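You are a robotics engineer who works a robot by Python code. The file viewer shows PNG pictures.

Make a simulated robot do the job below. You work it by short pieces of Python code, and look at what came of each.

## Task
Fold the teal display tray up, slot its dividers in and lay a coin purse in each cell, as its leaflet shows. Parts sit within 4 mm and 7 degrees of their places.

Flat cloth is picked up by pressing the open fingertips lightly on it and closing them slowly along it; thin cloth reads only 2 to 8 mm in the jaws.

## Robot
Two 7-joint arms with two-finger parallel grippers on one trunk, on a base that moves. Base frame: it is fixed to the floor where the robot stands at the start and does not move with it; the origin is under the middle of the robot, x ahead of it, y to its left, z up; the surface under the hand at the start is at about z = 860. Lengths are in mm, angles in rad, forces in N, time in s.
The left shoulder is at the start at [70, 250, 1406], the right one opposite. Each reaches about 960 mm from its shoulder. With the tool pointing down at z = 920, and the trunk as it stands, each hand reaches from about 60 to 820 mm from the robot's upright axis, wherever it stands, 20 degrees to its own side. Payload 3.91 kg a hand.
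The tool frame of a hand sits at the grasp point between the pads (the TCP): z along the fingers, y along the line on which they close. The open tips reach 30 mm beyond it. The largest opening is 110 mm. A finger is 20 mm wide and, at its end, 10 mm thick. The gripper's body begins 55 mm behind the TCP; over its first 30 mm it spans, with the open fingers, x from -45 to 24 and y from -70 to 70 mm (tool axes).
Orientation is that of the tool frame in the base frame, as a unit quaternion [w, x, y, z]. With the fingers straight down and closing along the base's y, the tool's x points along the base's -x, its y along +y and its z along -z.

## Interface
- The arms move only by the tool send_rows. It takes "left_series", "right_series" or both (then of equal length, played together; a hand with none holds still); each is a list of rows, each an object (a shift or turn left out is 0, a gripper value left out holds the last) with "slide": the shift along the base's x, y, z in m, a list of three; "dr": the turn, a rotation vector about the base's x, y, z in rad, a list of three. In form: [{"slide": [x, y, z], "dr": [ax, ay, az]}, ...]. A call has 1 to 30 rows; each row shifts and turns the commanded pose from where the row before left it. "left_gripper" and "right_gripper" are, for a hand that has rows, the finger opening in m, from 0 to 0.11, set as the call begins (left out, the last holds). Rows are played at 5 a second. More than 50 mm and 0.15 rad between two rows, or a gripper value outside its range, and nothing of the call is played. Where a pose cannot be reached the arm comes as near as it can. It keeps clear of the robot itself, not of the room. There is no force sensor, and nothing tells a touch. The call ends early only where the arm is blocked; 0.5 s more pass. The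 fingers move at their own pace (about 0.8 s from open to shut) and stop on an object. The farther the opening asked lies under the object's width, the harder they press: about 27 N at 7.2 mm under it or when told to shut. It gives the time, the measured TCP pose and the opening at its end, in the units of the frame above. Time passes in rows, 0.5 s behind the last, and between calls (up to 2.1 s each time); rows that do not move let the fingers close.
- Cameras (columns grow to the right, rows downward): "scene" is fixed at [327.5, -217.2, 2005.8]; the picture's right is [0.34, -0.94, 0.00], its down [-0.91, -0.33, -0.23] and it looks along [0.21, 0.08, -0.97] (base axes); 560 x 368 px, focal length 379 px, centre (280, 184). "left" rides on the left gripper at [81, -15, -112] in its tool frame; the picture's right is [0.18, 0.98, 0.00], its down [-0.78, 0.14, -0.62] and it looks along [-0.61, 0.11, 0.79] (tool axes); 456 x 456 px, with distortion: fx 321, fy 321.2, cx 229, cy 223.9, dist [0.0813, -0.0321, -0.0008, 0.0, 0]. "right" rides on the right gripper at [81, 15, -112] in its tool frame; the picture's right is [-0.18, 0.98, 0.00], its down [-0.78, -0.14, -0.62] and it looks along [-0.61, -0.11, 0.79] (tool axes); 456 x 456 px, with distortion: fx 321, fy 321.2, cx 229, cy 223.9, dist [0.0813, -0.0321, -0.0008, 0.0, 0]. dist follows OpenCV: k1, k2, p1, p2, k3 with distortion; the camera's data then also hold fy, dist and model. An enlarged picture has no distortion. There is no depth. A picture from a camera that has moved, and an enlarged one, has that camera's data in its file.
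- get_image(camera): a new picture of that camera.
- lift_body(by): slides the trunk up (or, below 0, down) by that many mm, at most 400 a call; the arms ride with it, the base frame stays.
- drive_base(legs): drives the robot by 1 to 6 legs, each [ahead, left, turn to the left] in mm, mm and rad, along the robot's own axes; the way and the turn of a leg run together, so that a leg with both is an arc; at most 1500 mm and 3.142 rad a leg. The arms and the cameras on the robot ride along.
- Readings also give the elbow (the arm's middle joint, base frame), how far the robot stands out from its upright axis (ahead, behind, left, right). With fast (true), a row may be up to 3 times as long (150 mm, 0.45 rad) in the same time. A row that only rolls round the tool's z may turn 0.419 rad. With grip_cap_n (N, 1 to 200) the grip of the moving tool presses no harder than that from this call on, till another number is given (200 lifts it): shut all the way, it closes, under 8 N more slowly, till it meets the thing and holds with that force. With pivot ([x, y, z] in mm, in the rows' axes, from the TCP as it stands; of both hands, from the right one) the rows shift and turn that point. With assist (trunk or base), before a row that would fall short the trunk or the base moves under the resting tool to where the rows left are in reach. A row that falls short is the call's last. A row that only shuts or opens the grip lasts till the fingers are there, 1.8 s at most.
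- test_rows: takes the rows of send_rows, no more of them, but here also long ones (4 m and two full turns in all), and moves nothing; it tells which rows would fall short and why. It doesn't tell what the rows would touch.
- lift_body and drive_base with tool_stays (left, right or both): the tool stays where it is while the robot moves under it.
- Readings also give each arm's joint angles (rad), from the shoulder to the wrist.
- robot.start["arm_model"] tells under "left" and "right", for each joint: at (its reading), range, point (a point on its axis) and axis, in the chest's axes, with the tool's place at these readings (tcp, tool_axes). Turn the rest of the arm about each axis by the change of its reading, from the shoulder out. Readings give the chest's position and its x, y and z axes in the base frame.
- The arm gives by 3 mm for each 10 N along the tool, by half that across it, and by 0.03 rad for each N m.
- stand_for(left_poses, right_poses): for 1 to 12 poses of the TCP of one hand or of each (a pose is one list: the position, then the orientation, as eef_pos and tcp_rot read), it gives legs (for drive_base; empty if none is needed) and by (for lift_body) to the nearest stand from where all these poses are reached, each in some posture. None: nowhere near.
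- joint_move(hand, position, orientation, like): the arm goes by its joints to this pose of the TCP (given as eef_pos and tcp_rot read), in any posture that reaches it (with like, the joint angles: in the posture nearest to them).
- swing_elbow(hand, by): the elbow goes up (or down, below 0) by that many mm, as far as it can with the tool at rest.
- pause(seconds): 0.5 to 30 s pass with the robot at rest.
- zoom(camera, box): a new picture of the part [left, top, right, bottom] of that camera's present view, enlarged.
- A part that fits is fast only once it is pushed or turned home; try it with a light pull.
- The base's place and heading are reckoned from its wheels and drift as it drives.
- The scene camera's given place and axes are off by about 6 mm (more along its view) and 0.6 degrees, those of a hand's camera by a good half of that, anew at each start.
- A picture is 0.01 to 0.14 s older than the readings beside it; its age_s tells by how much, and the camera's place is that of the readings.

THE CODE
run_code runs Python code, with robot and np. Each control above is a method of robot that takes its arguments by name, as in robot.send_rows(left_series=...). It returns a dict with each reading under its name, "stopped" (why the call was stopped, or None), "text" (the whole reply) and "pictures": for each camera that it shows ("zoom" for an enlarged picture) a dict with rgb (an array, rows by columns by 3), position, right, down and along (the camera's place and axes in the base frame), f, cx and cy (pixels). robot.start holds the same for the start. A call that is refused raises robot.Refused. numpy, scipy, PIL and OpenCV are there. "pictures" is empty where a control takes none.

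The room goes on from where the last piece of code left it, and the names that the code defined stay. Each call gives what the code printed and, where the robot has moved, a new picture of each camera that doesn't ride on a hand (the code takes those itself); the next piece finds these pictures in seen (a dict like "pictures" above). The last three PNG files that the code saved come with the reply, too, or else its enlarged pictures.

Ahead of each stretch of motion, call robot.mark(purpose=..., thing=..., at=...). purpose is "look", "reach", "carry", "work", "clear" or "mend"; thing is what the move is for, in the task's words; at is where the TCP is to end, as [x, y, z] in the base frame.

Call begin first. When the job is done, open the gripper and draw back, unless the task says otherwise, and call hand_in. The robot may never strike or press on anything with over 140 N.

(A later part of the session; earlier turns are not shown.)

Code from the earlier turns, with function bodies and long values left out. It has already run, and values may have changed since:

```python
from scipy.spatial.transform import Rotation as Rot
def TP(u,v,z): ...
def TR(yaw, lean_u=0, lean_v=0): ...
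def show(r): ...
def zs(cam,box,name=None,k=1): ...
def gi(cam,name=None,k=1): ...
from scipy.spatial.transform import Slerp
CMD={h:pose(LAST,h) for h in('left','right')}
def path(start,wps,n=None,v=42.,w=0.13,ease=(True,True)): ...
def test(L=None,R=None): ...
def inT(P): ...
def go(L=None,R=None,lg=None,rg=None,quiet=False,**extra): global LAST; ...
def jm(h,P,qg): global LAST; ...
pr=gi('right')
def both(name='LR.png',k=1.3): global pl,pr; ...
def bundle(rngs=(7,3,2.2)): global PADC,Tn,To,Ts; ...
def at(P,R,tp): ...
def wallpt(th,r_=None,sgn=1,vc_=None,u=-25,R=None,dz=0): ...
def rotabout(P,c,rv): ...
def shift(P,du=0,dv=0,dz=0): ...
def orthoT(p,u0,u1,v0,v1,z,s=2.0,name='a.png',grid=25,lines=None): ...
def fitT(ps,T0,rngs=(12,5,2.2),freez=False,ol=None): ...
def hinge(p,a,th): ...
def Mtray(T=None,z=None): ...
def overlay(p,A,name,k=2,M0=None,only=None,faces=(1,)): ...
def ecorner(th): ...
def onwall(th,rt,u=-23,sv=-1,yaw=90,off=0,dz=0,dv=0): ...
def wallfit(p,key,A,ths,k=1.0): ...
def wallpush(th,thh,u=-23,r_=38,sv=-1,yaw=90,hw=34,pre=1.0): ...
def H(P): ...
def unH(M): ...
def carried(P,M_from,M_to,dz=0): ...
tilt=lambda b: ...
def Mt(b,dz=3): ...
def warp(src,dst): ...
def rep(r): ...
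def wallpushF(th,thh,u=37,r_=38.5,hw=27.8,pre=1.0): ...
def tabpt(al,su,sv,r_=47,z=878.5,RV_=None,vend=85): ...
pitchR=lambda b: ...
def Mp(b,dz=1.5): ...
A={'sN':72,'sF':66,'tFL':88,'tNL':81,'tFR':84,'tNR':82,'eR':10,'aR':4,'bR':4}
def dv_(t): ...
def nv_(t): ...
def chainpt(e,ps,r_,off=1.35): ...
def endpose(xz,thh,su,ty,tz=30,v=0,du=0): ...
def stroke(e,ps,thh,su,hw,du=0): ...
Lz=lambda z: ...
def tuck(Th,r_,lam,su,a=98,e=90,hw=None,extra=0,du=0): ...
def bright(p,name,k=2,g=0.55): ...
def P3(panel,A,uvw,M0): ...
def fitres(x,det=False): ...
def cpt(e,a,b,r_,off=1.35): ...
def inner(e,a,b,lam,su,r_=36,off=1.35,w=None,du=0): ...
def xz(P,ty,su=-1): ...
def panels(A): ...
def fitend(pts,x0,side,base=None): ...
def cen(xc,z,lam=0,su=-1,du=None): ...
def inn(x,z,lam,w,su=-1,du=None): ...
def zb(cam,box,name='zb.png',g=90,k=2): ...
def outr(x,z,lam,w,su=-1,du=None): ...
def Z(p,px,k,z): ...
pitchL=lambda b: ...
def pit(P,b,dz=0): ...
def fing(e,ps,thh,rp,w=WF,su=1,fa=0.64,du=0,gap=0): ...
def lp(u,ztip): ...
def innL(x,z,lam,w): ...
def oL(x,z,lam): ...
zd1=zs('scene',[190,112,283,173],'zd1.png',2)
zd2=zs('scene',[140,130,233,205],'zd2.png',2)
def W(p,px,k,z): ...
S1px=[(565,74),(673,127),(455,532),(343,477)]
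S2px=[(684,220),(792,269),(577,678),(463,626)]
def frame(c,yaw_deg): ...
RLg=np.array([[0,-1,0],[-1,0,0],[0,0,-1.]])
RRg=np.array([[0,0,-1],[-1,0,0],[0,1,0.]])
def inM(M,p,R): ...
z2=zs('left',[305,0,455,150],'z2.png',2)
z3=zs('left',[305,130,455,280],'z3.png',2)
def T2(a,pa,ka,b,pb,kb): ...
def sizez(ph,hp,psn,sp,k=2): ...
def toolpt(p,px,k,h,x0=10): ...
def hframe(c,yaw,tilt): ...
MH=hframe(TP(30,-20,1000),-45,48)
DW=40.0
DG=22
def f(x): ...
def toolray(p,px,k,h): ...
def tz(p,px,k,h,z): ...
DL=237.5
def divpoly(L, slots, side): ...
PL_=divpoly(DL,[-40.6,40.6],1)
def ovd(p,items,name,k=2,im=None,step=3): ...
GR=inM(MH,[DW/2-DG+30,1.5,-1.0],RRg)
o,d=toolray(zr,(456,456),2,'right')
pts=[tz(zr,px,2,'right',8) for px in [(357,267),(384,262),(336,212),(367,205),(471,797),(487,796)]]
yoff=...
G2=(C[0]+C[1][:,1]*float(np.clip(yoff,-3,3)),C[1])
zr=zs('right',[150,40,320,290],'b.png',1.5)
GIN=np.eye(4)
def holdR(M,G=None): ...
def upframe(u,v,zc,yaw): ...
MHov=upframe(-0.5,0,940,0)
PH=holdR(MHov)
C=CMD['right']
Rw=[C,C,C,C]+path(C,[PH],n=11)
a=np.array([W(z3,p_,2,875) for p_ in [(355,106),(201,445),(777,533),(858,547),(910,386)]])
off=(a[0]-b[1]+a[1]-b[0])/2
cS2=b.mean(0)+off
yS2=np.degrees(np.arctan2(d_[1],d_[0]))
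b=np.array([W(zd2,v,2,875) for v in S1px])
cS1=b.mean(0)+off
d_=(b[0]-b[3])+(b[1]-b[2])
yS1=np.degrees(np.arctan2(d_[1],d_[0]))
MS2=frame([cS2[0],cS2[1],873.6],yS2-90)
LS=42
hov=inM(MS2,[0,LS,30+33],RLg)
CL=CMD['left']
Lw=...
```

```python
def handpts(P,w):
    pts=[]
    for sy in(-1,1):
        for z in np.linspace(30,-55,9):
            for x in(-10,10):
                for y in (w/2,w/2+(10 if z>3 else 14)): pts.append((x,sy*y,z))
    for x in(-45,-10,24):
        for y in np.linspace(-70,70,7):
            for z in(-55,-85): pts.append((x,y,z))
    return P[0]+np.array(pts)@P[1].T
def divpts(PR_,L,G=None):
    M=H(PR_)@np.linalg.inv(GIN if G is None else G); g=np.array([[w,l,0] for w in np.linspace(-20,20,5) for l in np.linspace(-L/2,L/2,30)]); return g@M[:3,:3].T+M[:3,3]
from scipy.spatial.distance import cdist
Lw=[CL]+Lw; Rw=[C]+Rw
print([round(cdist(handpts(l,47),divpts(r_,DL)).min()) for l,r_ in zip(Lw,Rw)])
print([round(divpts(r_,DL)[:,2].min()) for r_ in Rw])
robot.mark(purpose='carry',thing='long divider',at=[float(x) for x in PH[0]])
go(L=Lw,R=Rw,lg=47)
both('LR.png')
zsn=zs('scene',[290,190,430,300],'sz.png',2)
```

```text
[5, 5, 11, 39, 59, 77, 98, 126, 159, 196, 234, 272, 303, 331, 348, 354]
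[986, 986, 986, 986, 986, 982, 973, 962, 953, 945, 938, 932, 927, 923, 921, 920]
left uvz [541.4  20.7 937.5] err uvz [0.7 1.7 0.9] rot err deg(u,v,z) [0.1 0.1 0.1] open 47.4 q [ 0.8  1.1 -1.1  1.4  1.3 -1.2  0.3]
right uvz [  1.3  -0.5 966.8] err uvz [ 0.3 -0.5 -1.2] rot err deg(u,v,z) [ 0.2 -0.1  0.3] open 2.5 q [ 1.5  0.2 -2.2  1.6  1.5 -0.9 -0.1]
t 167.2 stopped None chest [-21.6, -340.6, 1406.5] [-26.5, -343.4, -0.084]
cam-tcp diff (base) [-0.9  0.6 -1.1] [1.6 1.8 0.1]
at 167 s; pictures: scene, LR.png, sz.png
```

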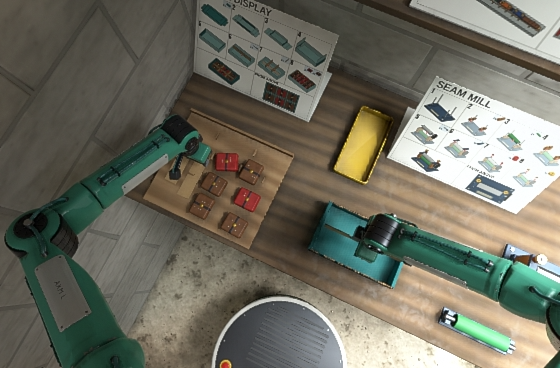

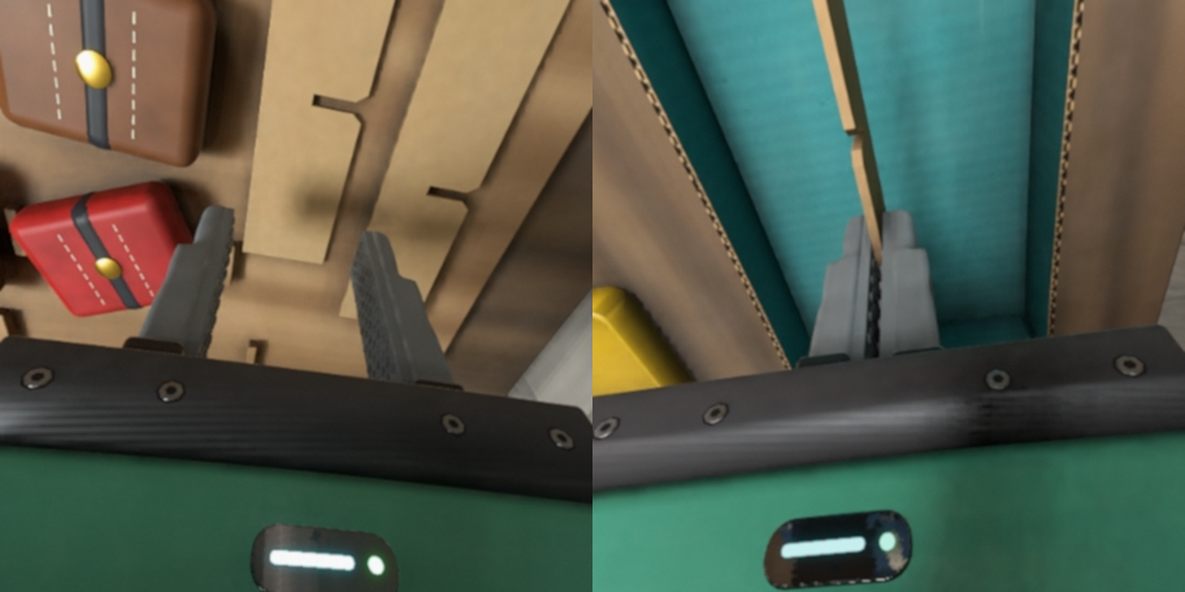

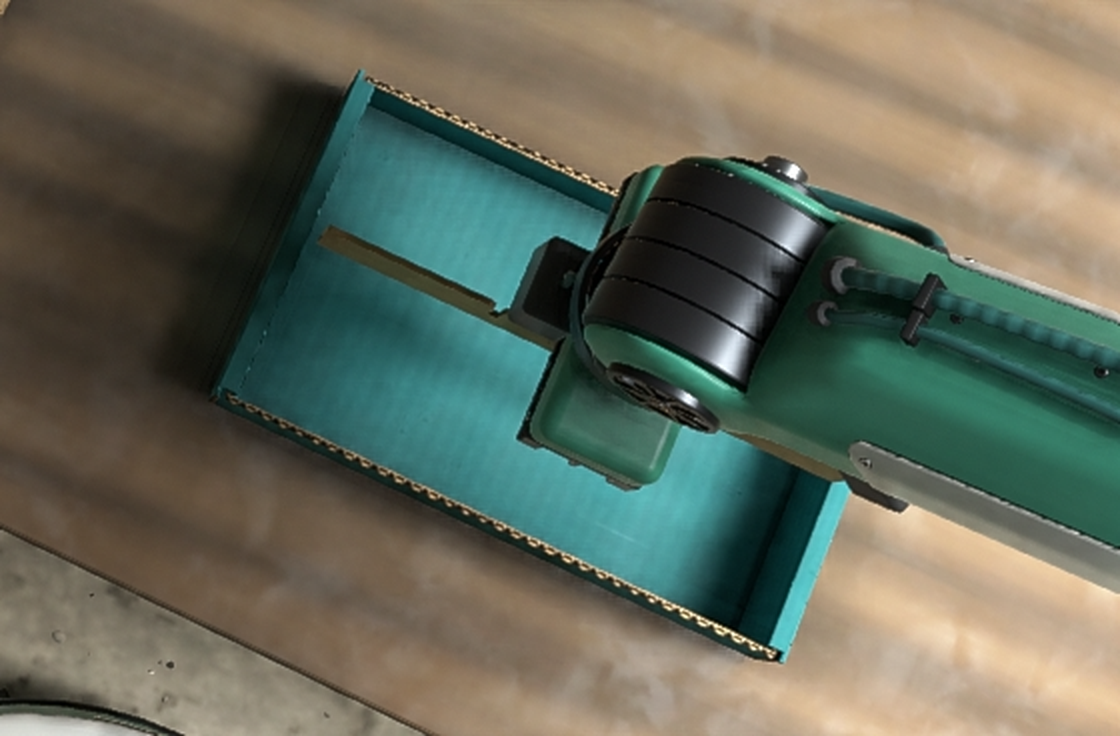

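```python
za=zs('scene',[292,195,385,256],'za.png',2)
zb_=zs('scene',[345,235,438,296],'zb.png',2)
```

```text
at 167 s; pictures: za.png, zb.png
```

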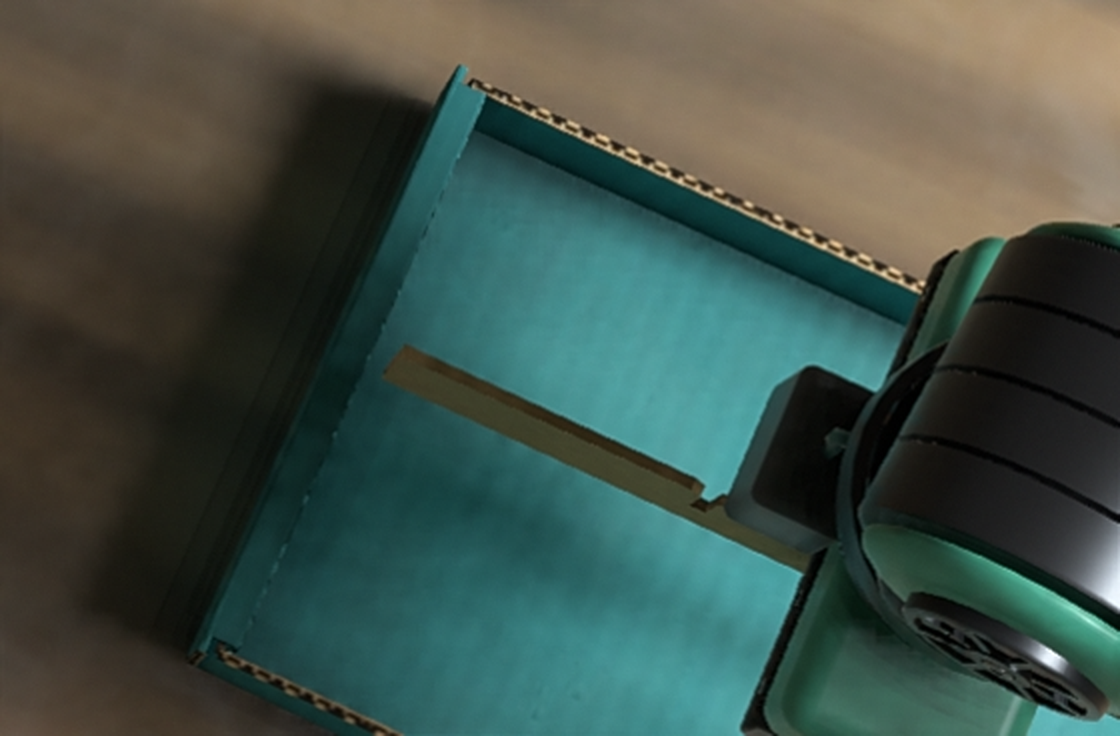

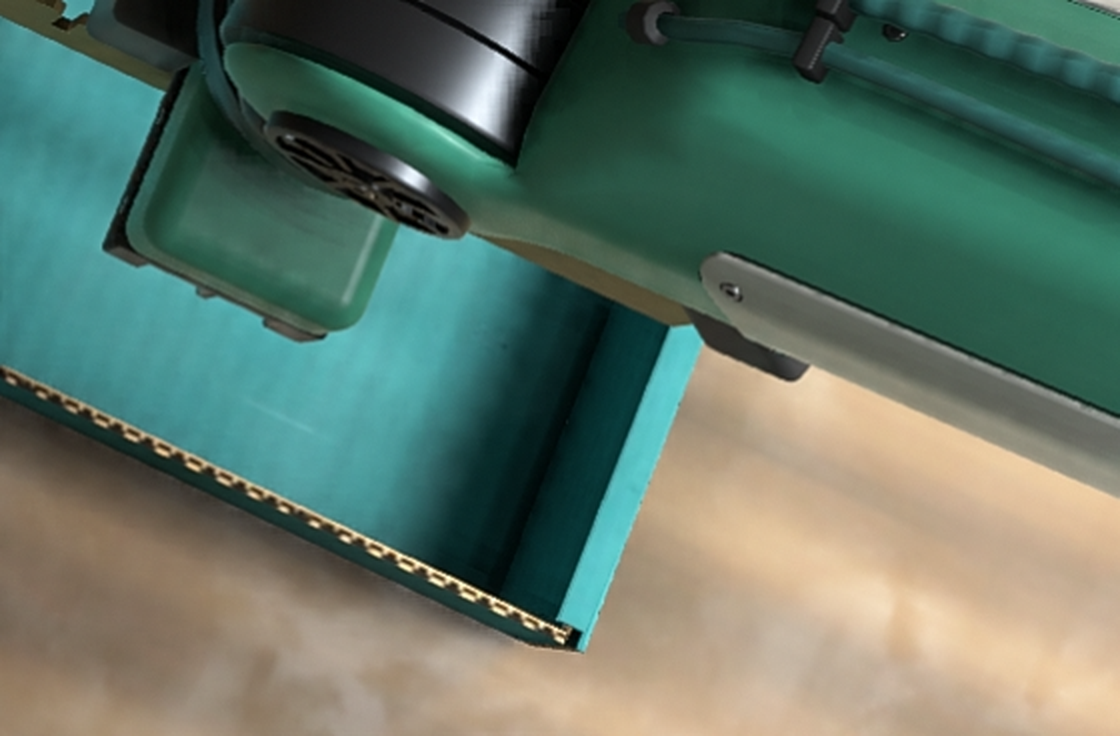

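```python
print('div left bottom near',Z(za,(384,376),2,919),'left top far',Z(za,(408,345),2,959))
print('div right bottom near',Z(zb_,(673,326),2,919), 'bottom edge',Z(zb_,(480,238),2,919),Z(za,(805,573),2,919))
print('left ridge inner',Z(za,(486,96),2,911),Z(za,(241,648),2,911),Z(za,(366,362),2,911))
print('left ridge outer',Z(za,(459,65),2,910.6),Z(za,(200,652),2,910.6))
print('right ridge inner',Z(zb_,(557,620),2,911),Z(zb_,(668,326),2,911),'outer',Z(zb_,(587,652),2,910.6),Z(zb_,(703,345),2,910.6))
print('far wall top',Z(za,(473,84),2,909.5),Z(za,(915,285),2,909.5))
print('near wall top',Z(za,(221,651),2,909.5),Z(zb_,(5,374),2,909.5),Z(zb_,(566,637),2,909.5))
print('far floor line',Z(za,(476,131),2,863),Z(za,(900,323),2,863))
A.update(eL=90,aL=90,bL=89,tNL=90,tFL=90,tNR=90,tFR=90,sN=90,sF=90)
im=overlay(pr,A,None,2,only=['sN','sF','bL'],faces=(1,)); ovd(pr,[(MHov,PL_)],'ov.png',im=im);
```

```text
div left bottom near [114.5   1.2 919. ] left top far [114.5   3.5 959. ]
div right bottom near [-121.6    2.1  919. ] bottom edge [-73.5   1.5 919. ] [  5.9   1.4 919. ]
left ridge inner [119.4  75.7 911. ] [118.4 -71.  911. ] [119.3   3.7 911. ]
left ridge outer [128.4  80.  910.6] [126.8 -76.  910.6]
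right ridge inner [-123.8  -70.5  911. ] [-122.7    2.9  911. ] outer [-132.8  -74.1  910.6] [-131.8    2.5  910.6]
far wall top [123.4  77.4 909.5] [  7.2  78.1 909.5]
near wall top [122.4 -73.6 909.5] [ 13.3 -74.1 909.5] [-127.5  -73.   909.5]
far floor line [115.8  77.4 863. ] [ -0.   78.5 863. ]
at 167 s; pictures: ov.png
```

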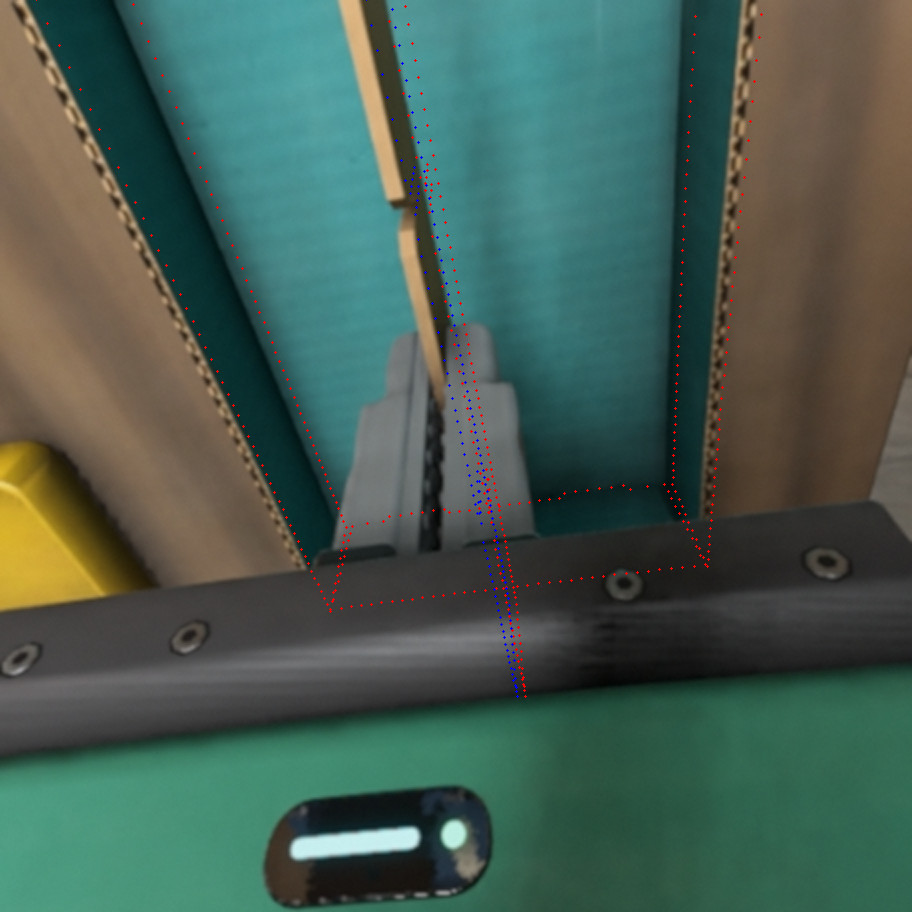

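```python
DL=236.3; PL_=divpoly(DL,[-40.5,40.5],1)
C=CMD['right']
P1=shift(C,du=1.8,dv=-0.4,dz=-5); P2=shift(C,du=1.8,dv=-0.4,dz=-59)
robot.mark(purpose='carry',thing='long divider',at=[float(x) for x in P2[0]])
go(R=path(C,[P1,shift(P1,dz=-25),P2],n=7))
pr=gi('right','R.png',2)
za=zs('scene',[292,195,385,256],'za.png',2)
zb_=zs('scene',[345,235,438,296],'zb.png',2)
```

```text
left uvz [540.9  20.1 937. ] err uvz [0.2 1.2 0.4] rot err deg(u,v,z) [0.  0.1 0.1] open 47.4 q [ 0.8  1.1 -1.1  1.4  1.3 -1.2  0.3]
right uvz [  2.8   0.6 909.9] err uvz [0.  1.  0.9] rot err deg(u,v,z) [0.1 0.4 0.3] open 2.5 q [ 1.4  0.2 -2.2  1.5  1.4 -0.9 -0.1]
t 168.9 stopped None chest [-21.6, -340.6, 1406.7] [-26.5, -343.4, -0.084]
cam-tcp diff (base) [ 0.5  0.2 -0.6] [-0.3  0.1 -0.6]
at 169 s; pictures: scene, R.png, za.png, zb.png
```

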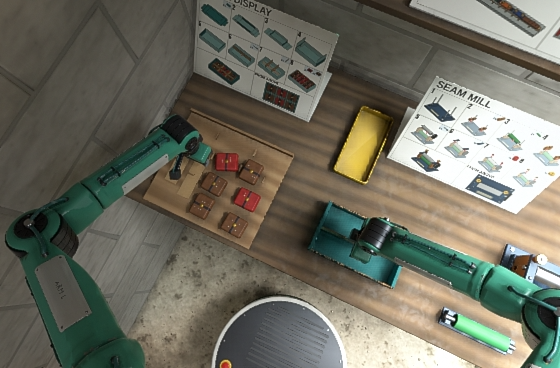

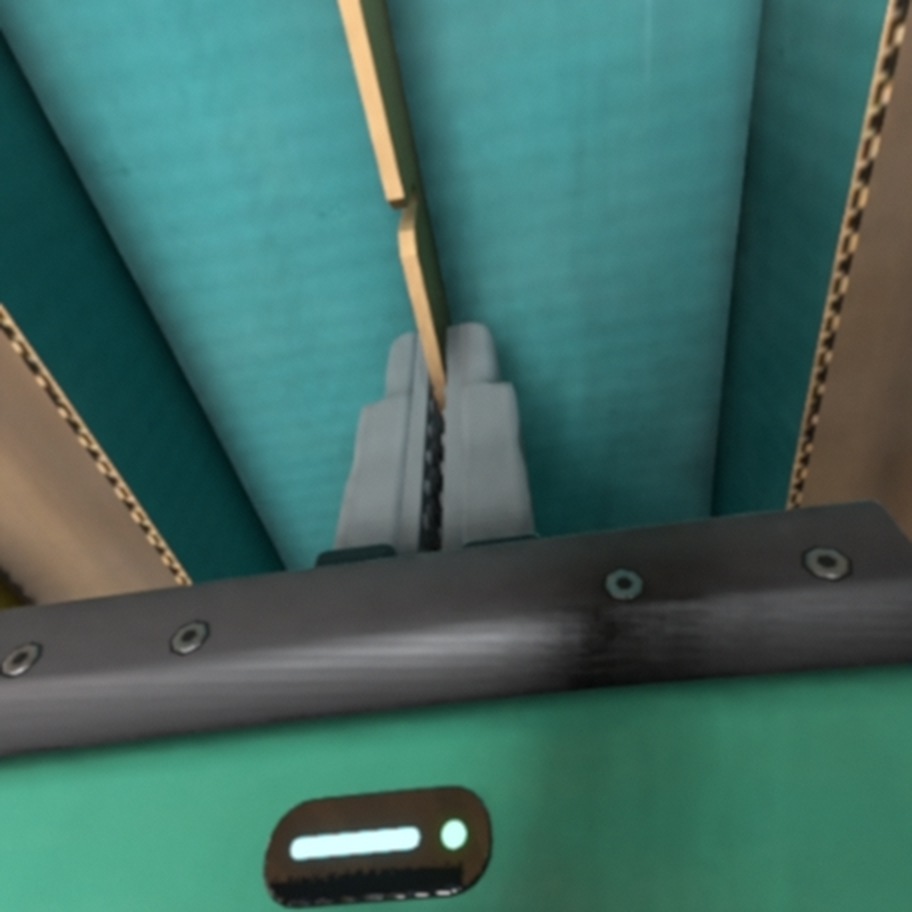

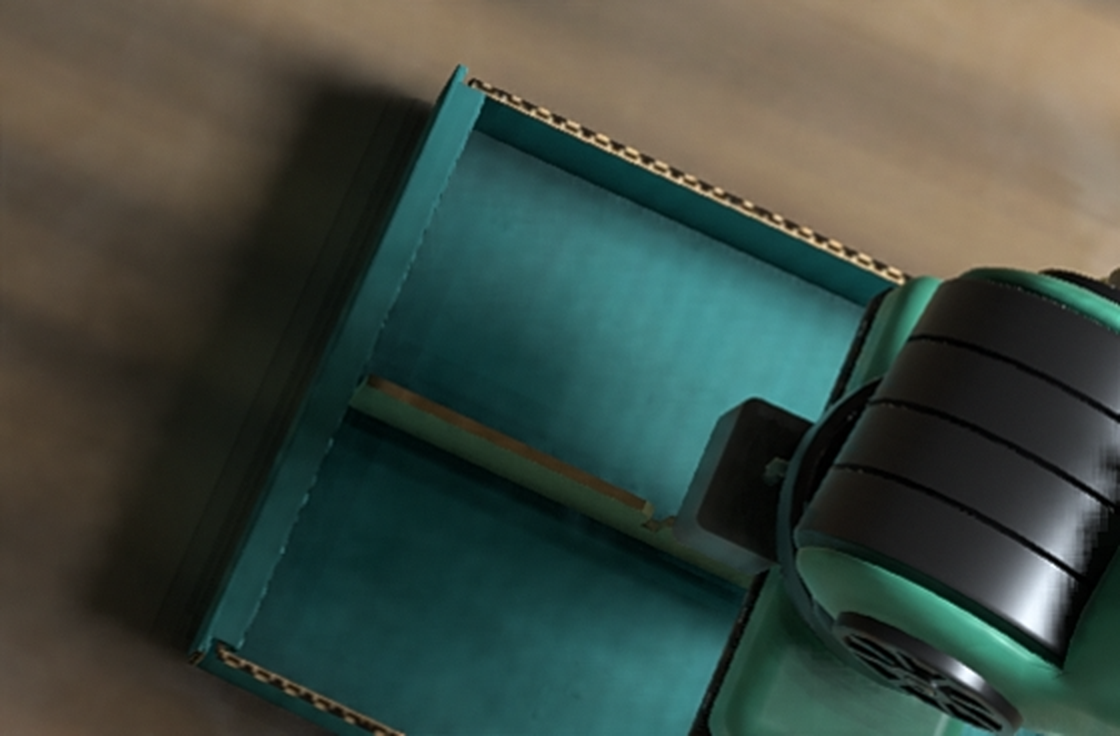

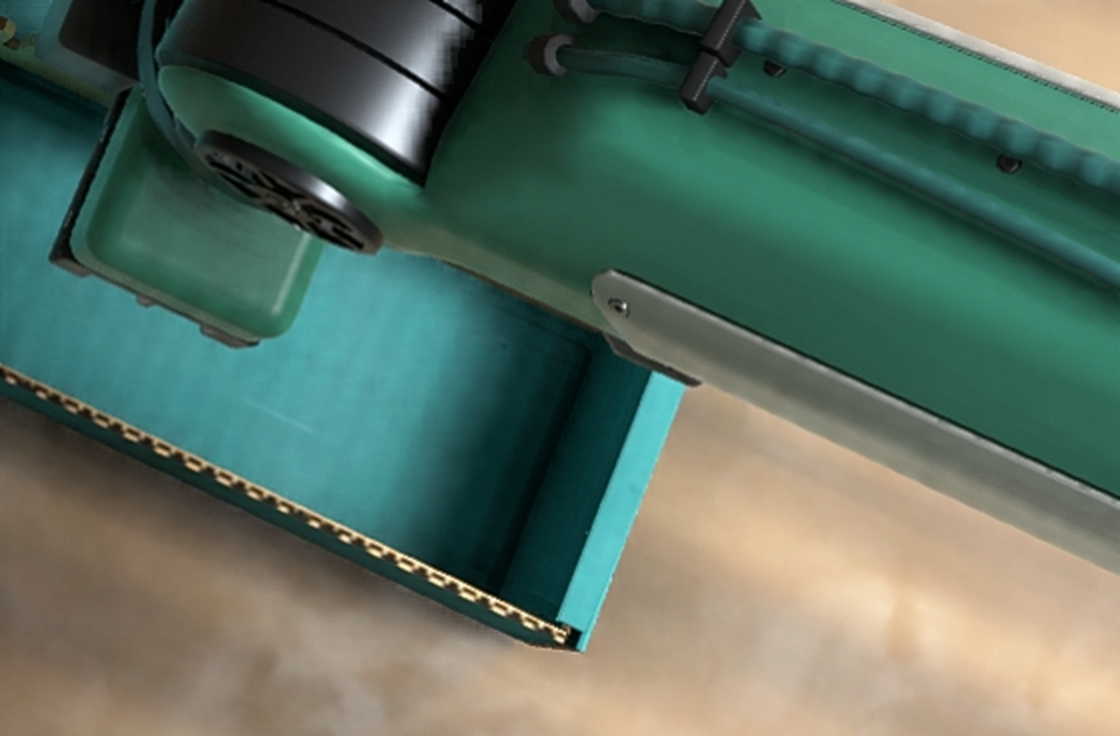

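```python
pB=gi('left')
y1=zs('left',[165,50,325,210],'y1.png',2)
y2=zs('left',[0,0,190,190],'y2.png',2)
y3=zs('left',[0,120,150,270],'y3.png',2)
```

```text
at 169 s; pictures: y1.png, y2.png, y3.png
```

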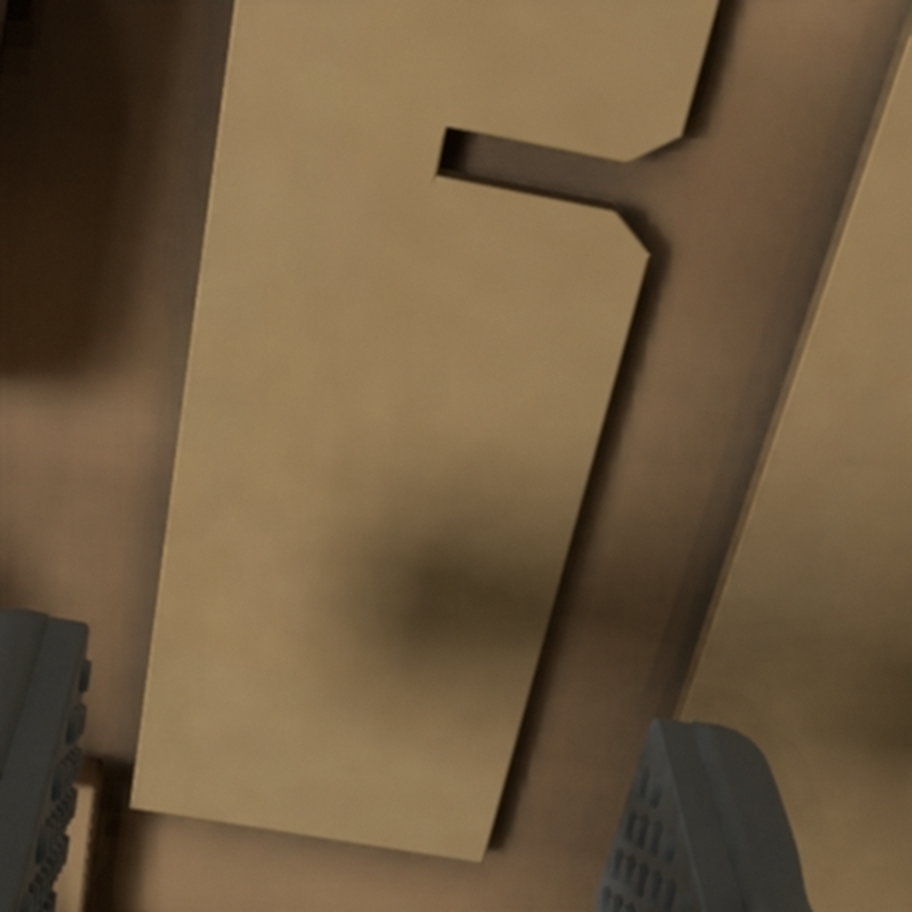

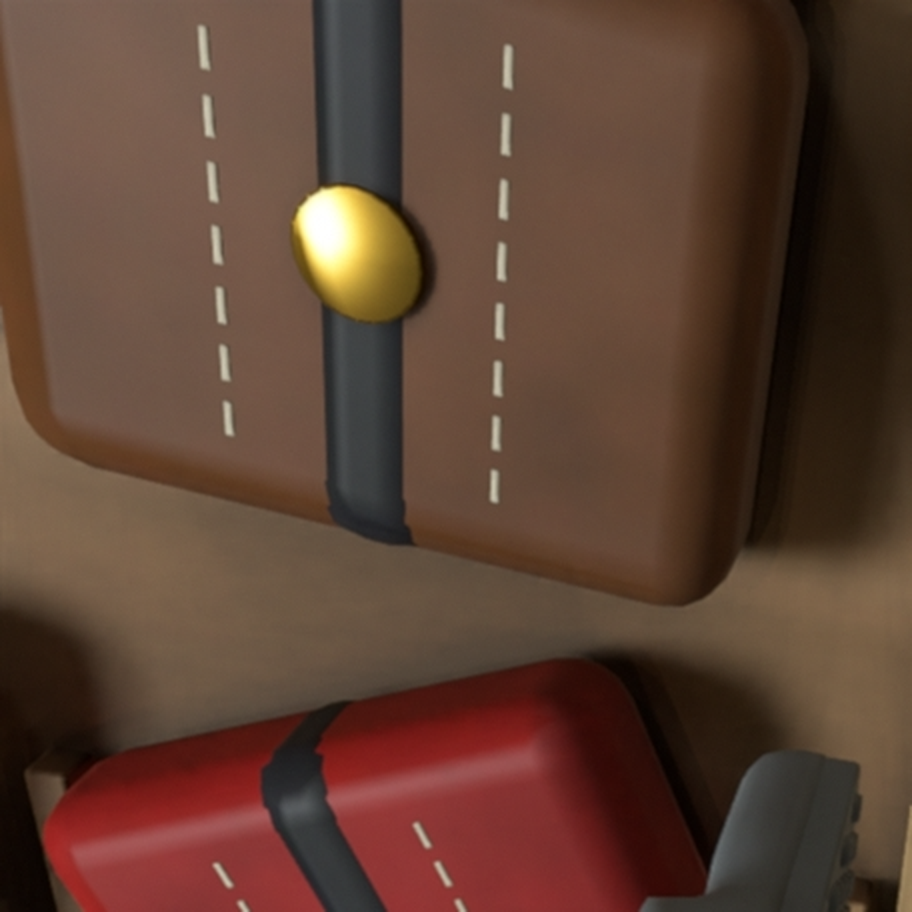

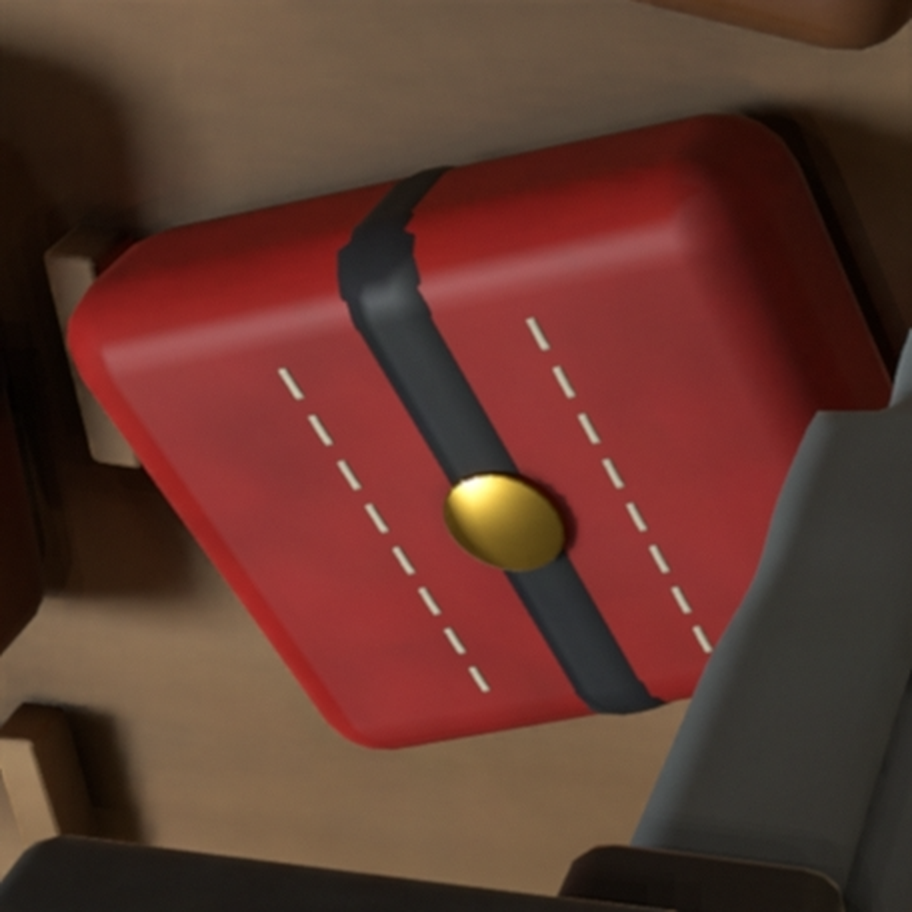

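```python
print('S2 corners',T2(y1,(131,807),2,z3,(355,106),2),T2(y1,(482,862),2,z3,(201,445),2),T2(y1,(650,256),2,z3,(777,533),2),T2(y1,(682,136),2,z3,(858,547),2))
aS=sizez(y1,[(131,807),(482,862),(650,256),(682,136),(442,152)],zd2,[(792,269),(684,220),(581,404),(563,435),(631,445)]); print(aS)
print('slot',[W(y1,p_,2,875) for p_ in [(446,127),(437,177),(626,162),(615,210)]])
print('red stitch far ends',T2(y3,(488,691),2,z2,(423,121),2),T2(y3,(710,652),2,z2,(409,489),2),'button',T2(y3,(505,521),2,z2,(706,248),2))
aR=sizez(y3,[(488,691),(710,652),(282,369),(530,318)],zd1,[(492,521),(398,518),(481,666),(386,663)]); print(aR)
aB=sizez(y2,[(230,436),(494,503),(202,26),(509,45)],zd2,[(893,490),(825,454),(828,597),(761,560)]); print(aB)
```

```text
S2 corners (array([595.2, 107.7, 874.3]), np.float64(0.2)) (array([598.9, 147. , 874.4]), np.float64(0.2)) (array([532. , 153.4, 874.7]), np.float64(0.5)) (array([521.9, 154.5, 874.6]), np.float64(0.2))
z 872.1 rot 0.11 res [-0.2 -0.5  0.   0.7 -0.2  0.1  0.7 -0.4 -0.3  0.1] offset hand-scene [-1.1  1.9 -0. ]
[[596.7 107.6 872.1]
 [600.4 147.4 872.1]
 [532.8 154.1 872.1]
 [522.5 155.  872.1]
 [525.7 134.1 872.1]]
slot [array([523., 134., 875.]), array([527.1, 133.7, 875. ]), array([524.4, 150. , 875. ]), array([528.4, 149.7, 875. ])]
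red stitch far ends (array([618.2,  46.2, 893.5]), np.float64(0.3)) (array([611.1,  68.9, 893.5]), np.float64(0.3)) button (array([596.5,  51.9, 894.1]), np.float64(0.4))
z 890.8 rot 0.16 res [-0.1 -0.   0.   0.1  0.  -0.1  0.1  0. ] offset hand-scene [-0.8  1.6 -0. ]
[[620.6  45.  890.8]
 [613.4  68.1 890.8]
 [583.9  33.4 890.8]
 [576.6  56.6 890.8]]
z 883.6 rot 1.23 res [-1.2 -0.8 -0.1 -0.1  2.8 -0.5 -1.6  1.5] offset hand-scene [ 0.6 -3.3  0. ]
[[538.8  42.6 883.6]
 [543.1  67.5 883.6]
 [504.3  48.4 883.6]
 [503.3  74.3 883.6]]
at 169 s; pictures: none, as the robot has not moved
```

```python
MS2=frame([524.2,134.1,873.05],-5.4-90); LS=50; RS=-22
GL=inM(MS2,[0,LS,30-1.35-1.3],RLg); print(GL[0])
MH2=hframe(TP(20,0,1000),-90,48)
PR2=inM(MH2,[DW/2+30+30,RS,0],RRg); GR2=inM(MH2,[DW/2-DG+30,RS,0],RRg)
C=CMD['right']
Rw=[shift(C,dz=0.5)]*3+path(shift(C,dz=0.5),[shift(C,dz=22),shift(C,dz=50),PR2],v=40,w=0.14)
CL=CMD['left']
Lw=[CL]*(len(Rw)-6)+path(CL,[shift(GL,dz=12),GL],n=6)
print(len(Rw)); test(L=Lw,R=Rw)
robot.mark(purpose='clear',thing='long divider',at=[float(x) for x in PR2[0]])
go(L=Lw,R=Rw,rg=24)
both('LR.png')
zsn=zs('scene',[290,190,430,300],'sz.png',2)
```

```text
[574.  129.4 900.4]
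19
19 rows: every row is in reach
left uvz [542.6  28.1 901.6] err uvz [1.5 1.7 1.2] rot err deg(u,v,z) [0.  0.1 0.2] open 47.4 q [ 0.7  1.  -1.1  1.3  1.3 -1.2  0.2]
right uvz [ -33.3  -22.  1058.7] err uvz [ 0.2  0.  -0.8] rot err deg(u,v,z) [-0.   0.   0.3] open 24.2 q [ 1.5  0.7 -2.   1.9  1.7 -0.5  1. ]
t 173.3 stopped None chest [-22.4, -341.2, 1405.6] [-26.5, -343.4, -0.084]
cam-tcp diff (base) [-1.7 -1.5  0.5] [ 0.4 -0.2 -0.5]
at 173 s; pictures: scene, LR.png, sz.png
```

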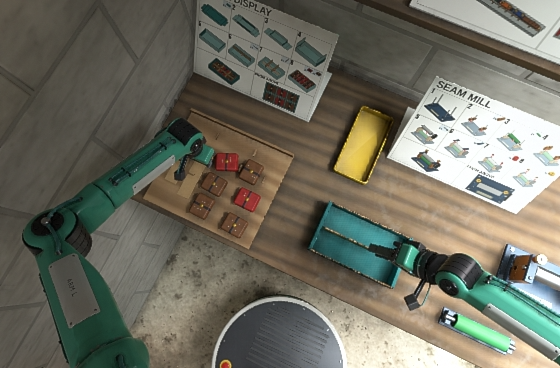

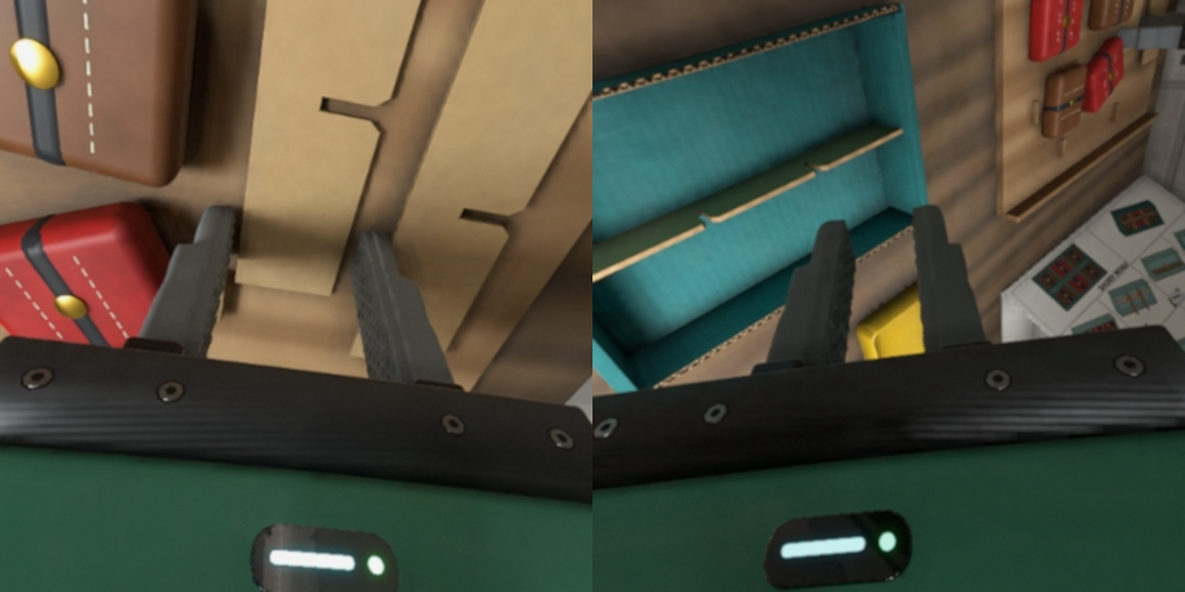

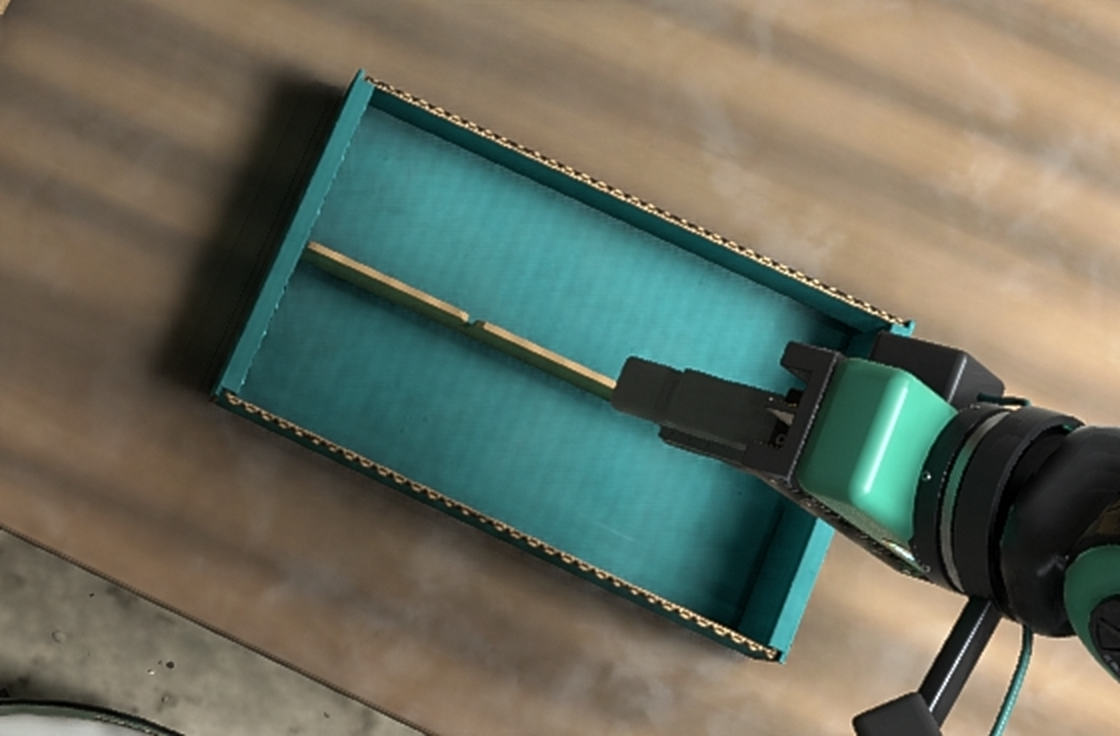

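```python
y4=zs('left',[150,60,320,230],'y4.png',2)
y5=zs('left',[150,150,320,235],'y5.png',2)
```

```text
at 173 s; pictures: y4.png, y5.png
```

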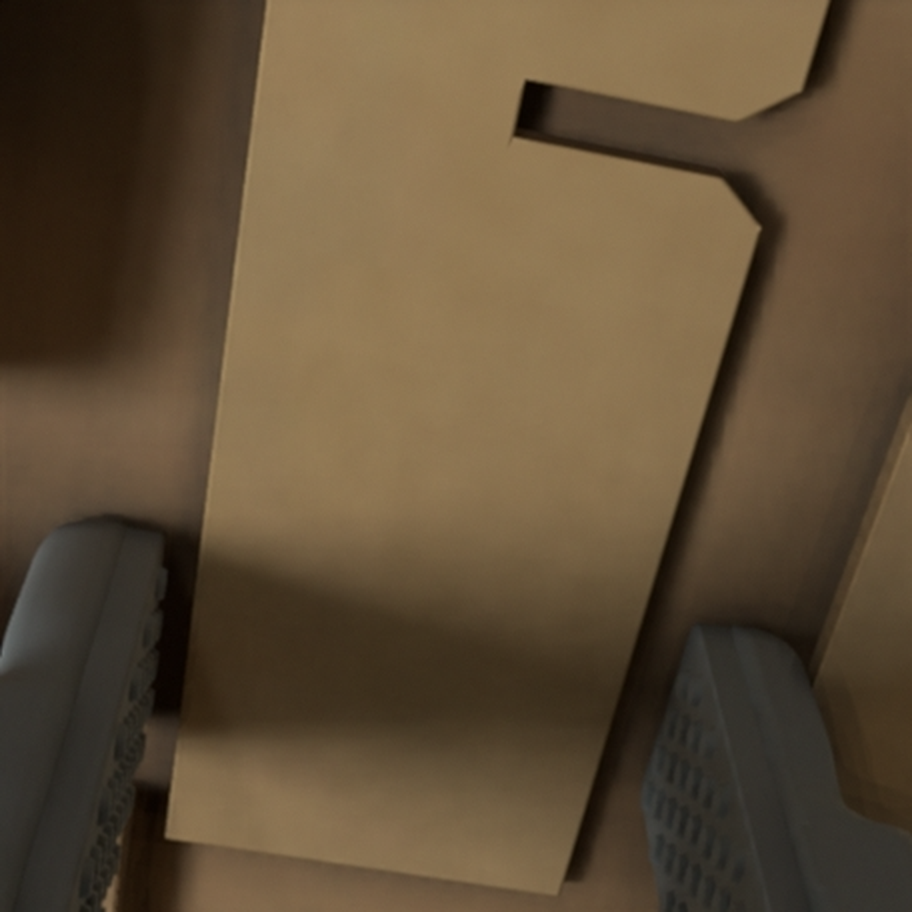

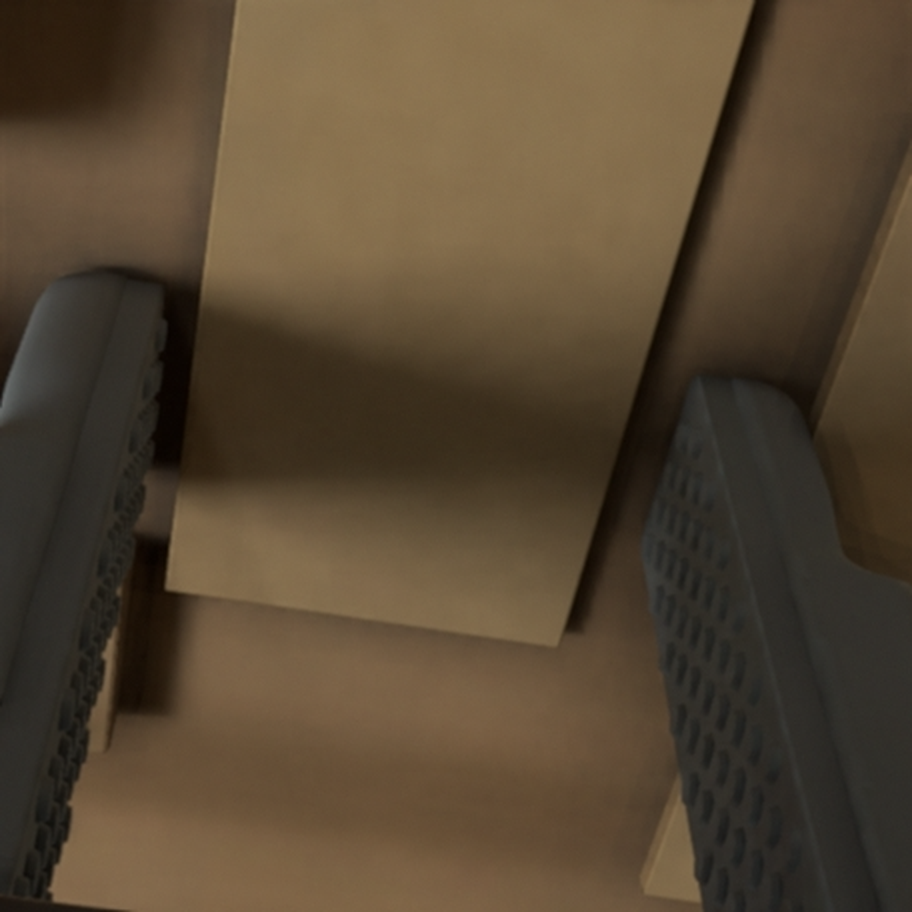

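```python
G2=shift(CMD['left'],du=-0.5,dz=-0.6)
robot.mark(purpose='reach',thing='short divider',at=[float(x) for x in G2[0]])
go(L=[G2,G2,G2],lg=0,grip_cap_n=15)
y4=zs('left',[150,60,320,230],'y4.png',2)
```

```text
left uvz [540.9  27.7 901.3] err uvz [0.3 1.2 1.5] rot err deg(u,v,z) [ 0.1 -0.   0.2] open 39.2 q [ 0.7  1.  -1.1  1.3  1.3 -1.2  0.2]
right uvz [ -33.2  -22.1 1058.5] err uvz [ 0.3 -0.1 -1. ] rot err deg(u,v,z) [-0.1 -0.1  0.5] open 24.2 q [ 1.5  0.7 -2.   1.9  1.7 -0.5  1. ]
t 174.5 stopped None chest [-22.7, -341.1, 1405.5] [-26.6, -343.4, -0.084]
cam-tcp diff (base) [-1.2 -0.6  0.7] [ 0.4 -0.2 -0.4]
at 175 s; pictures: scene, y4.png
```

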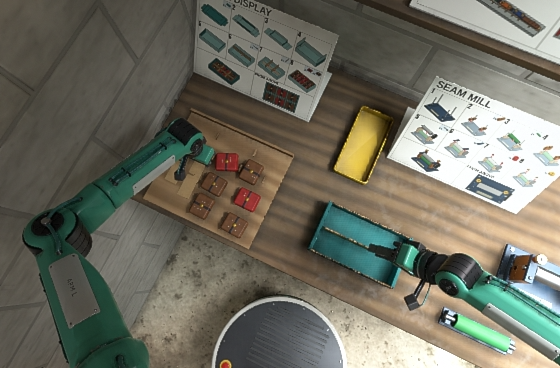

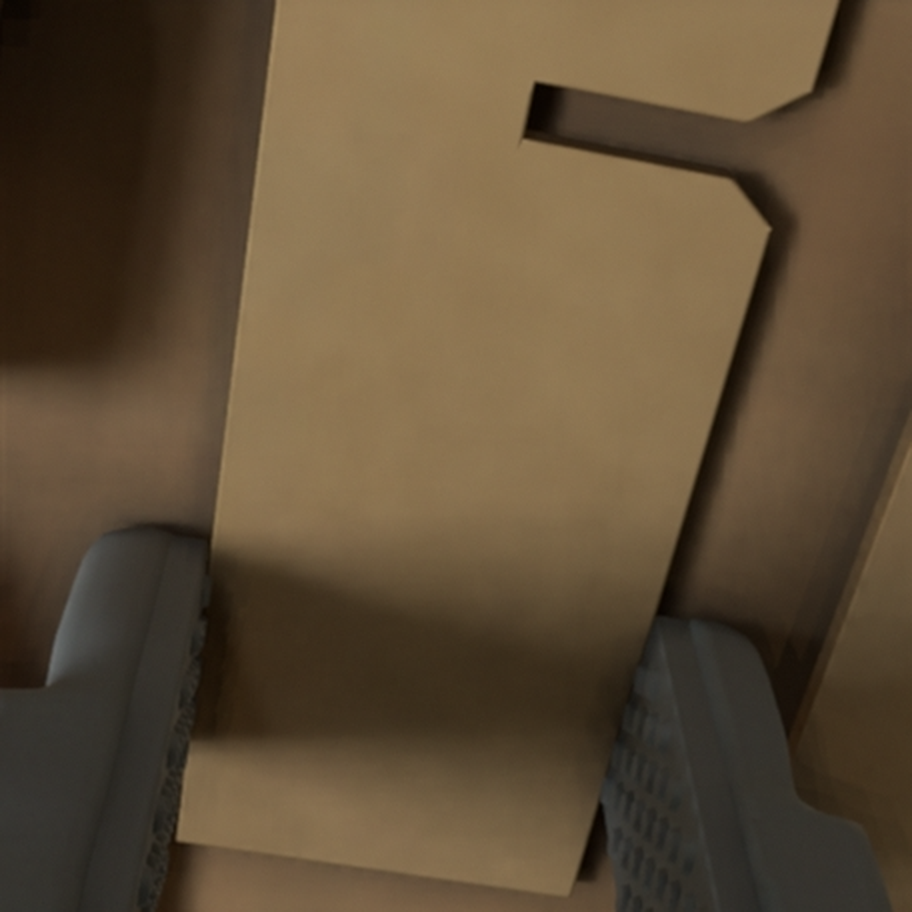

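```python
print([tz(y4,px,2,'left',27.3) for px in [(177,842),(570,896),(529,111)]])
G=CMD['left']
HL2=inM(MH2,[0,LS,28.6],RLg)
def midp(a,b,f,dz): return ((1-f)*a[0]+f*b[0]+[0,0,dz],Slerp([0,1],Rot.from_matrix([a[1],b[1]]))(f).as_matrix())
Lw=path(G,[shift(G,dz=22),shift(G,dz=55,du=-18),midp(G,HL2,0.5,35),HL2],n=16)
Rw=[CMD['right']]*14+path(CMD['right'],[GR2],n=5)
test(L=Lw,R=Rw)
Lp=Lw+[Lw[-1]]*3
print([round(cdist(handpts(l,40),handpts(r_,24)).min()) for l,r_ in zip(Lp,Rw)])
print([inT(l[0]) for l in Lw[-5:]])
```

```text
[array([-22.5, -20.1,  27.3]), array([-22.1,  19.8,  27.3]), array([50.8, -0.6, 27.3])]
19 rows: every row is in reach
[471, 459, 437, 408, 375, 338, 301, 266, 234, 203, 168, 133, 100, 73, 57, 48, 35, 23, 19]
[array([ 159.2,   44.5, 1009.5]), array([ 121.2,   46.3, 1013.1]), array([  83.2,   48.1, 1016.2]), array([  54.6,   49.4, 1018.3]), array([  41.3,   50. , 1019.1])]
at 175 s; pictures: scene
```

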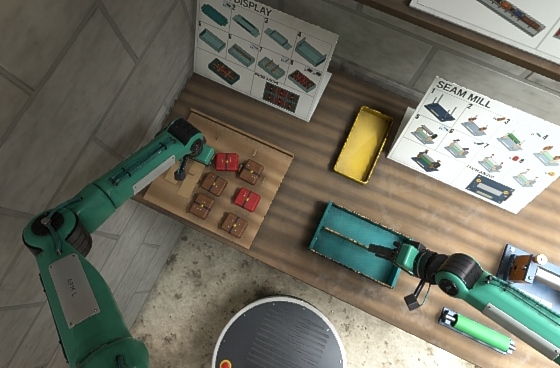

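```python
HL2=inM(MH2,[0,50.8,28.6],RLg)
Lw=path(G,[shift(G,dz=22),shift(G,dz=55,du=-18),midp(G,HL2,0.5,35),HL2],n=16)
GR2=inM(MH2,[DW/2-DG+30,RS,0.7],RRg)
Rw=[CMD['right']]*15+path(CMD['right'],[GR2],n=5)
robot.mark(purpose='carry',thing='short divider',at=[float(x) for x in HL2[0]])
go(L=Lw,R=Rw)
zr=zs('right',[150,40,320,290],'b.png',2)
zl=zs('left',[120,0,340,290],'a.png',1.5)
```

```text
left uvz [  41.3   50.3 1020.5] err uvz [ 0.  -0.5  1.4] rot err deg(u,v,z) [-0.   0.  -0.1] open 39.1 q [ 0.7  0.5 -1.   1.6  1.5 -1.   0.7]
right uvz [   1.8  -22.7 1020.7] err uvz [ 0.  -0.7 -0.6] rot err deg(u,v,z) [ 0.1 -0.1  0.1] open 24.2 q [ 1.4  0.6 -2.   1.8  1.6 -0.4  1.1]
t 179.6 stopped None chest [-21.3, -344.7, 1404.6] [-26.5, -343.4, -0.084]
cam-tcp diff (base) [ 1.5  0.3 -1.3] [1.6 1.3 0.3]
at 180 s; pictures: scene, b.png, a.png
```

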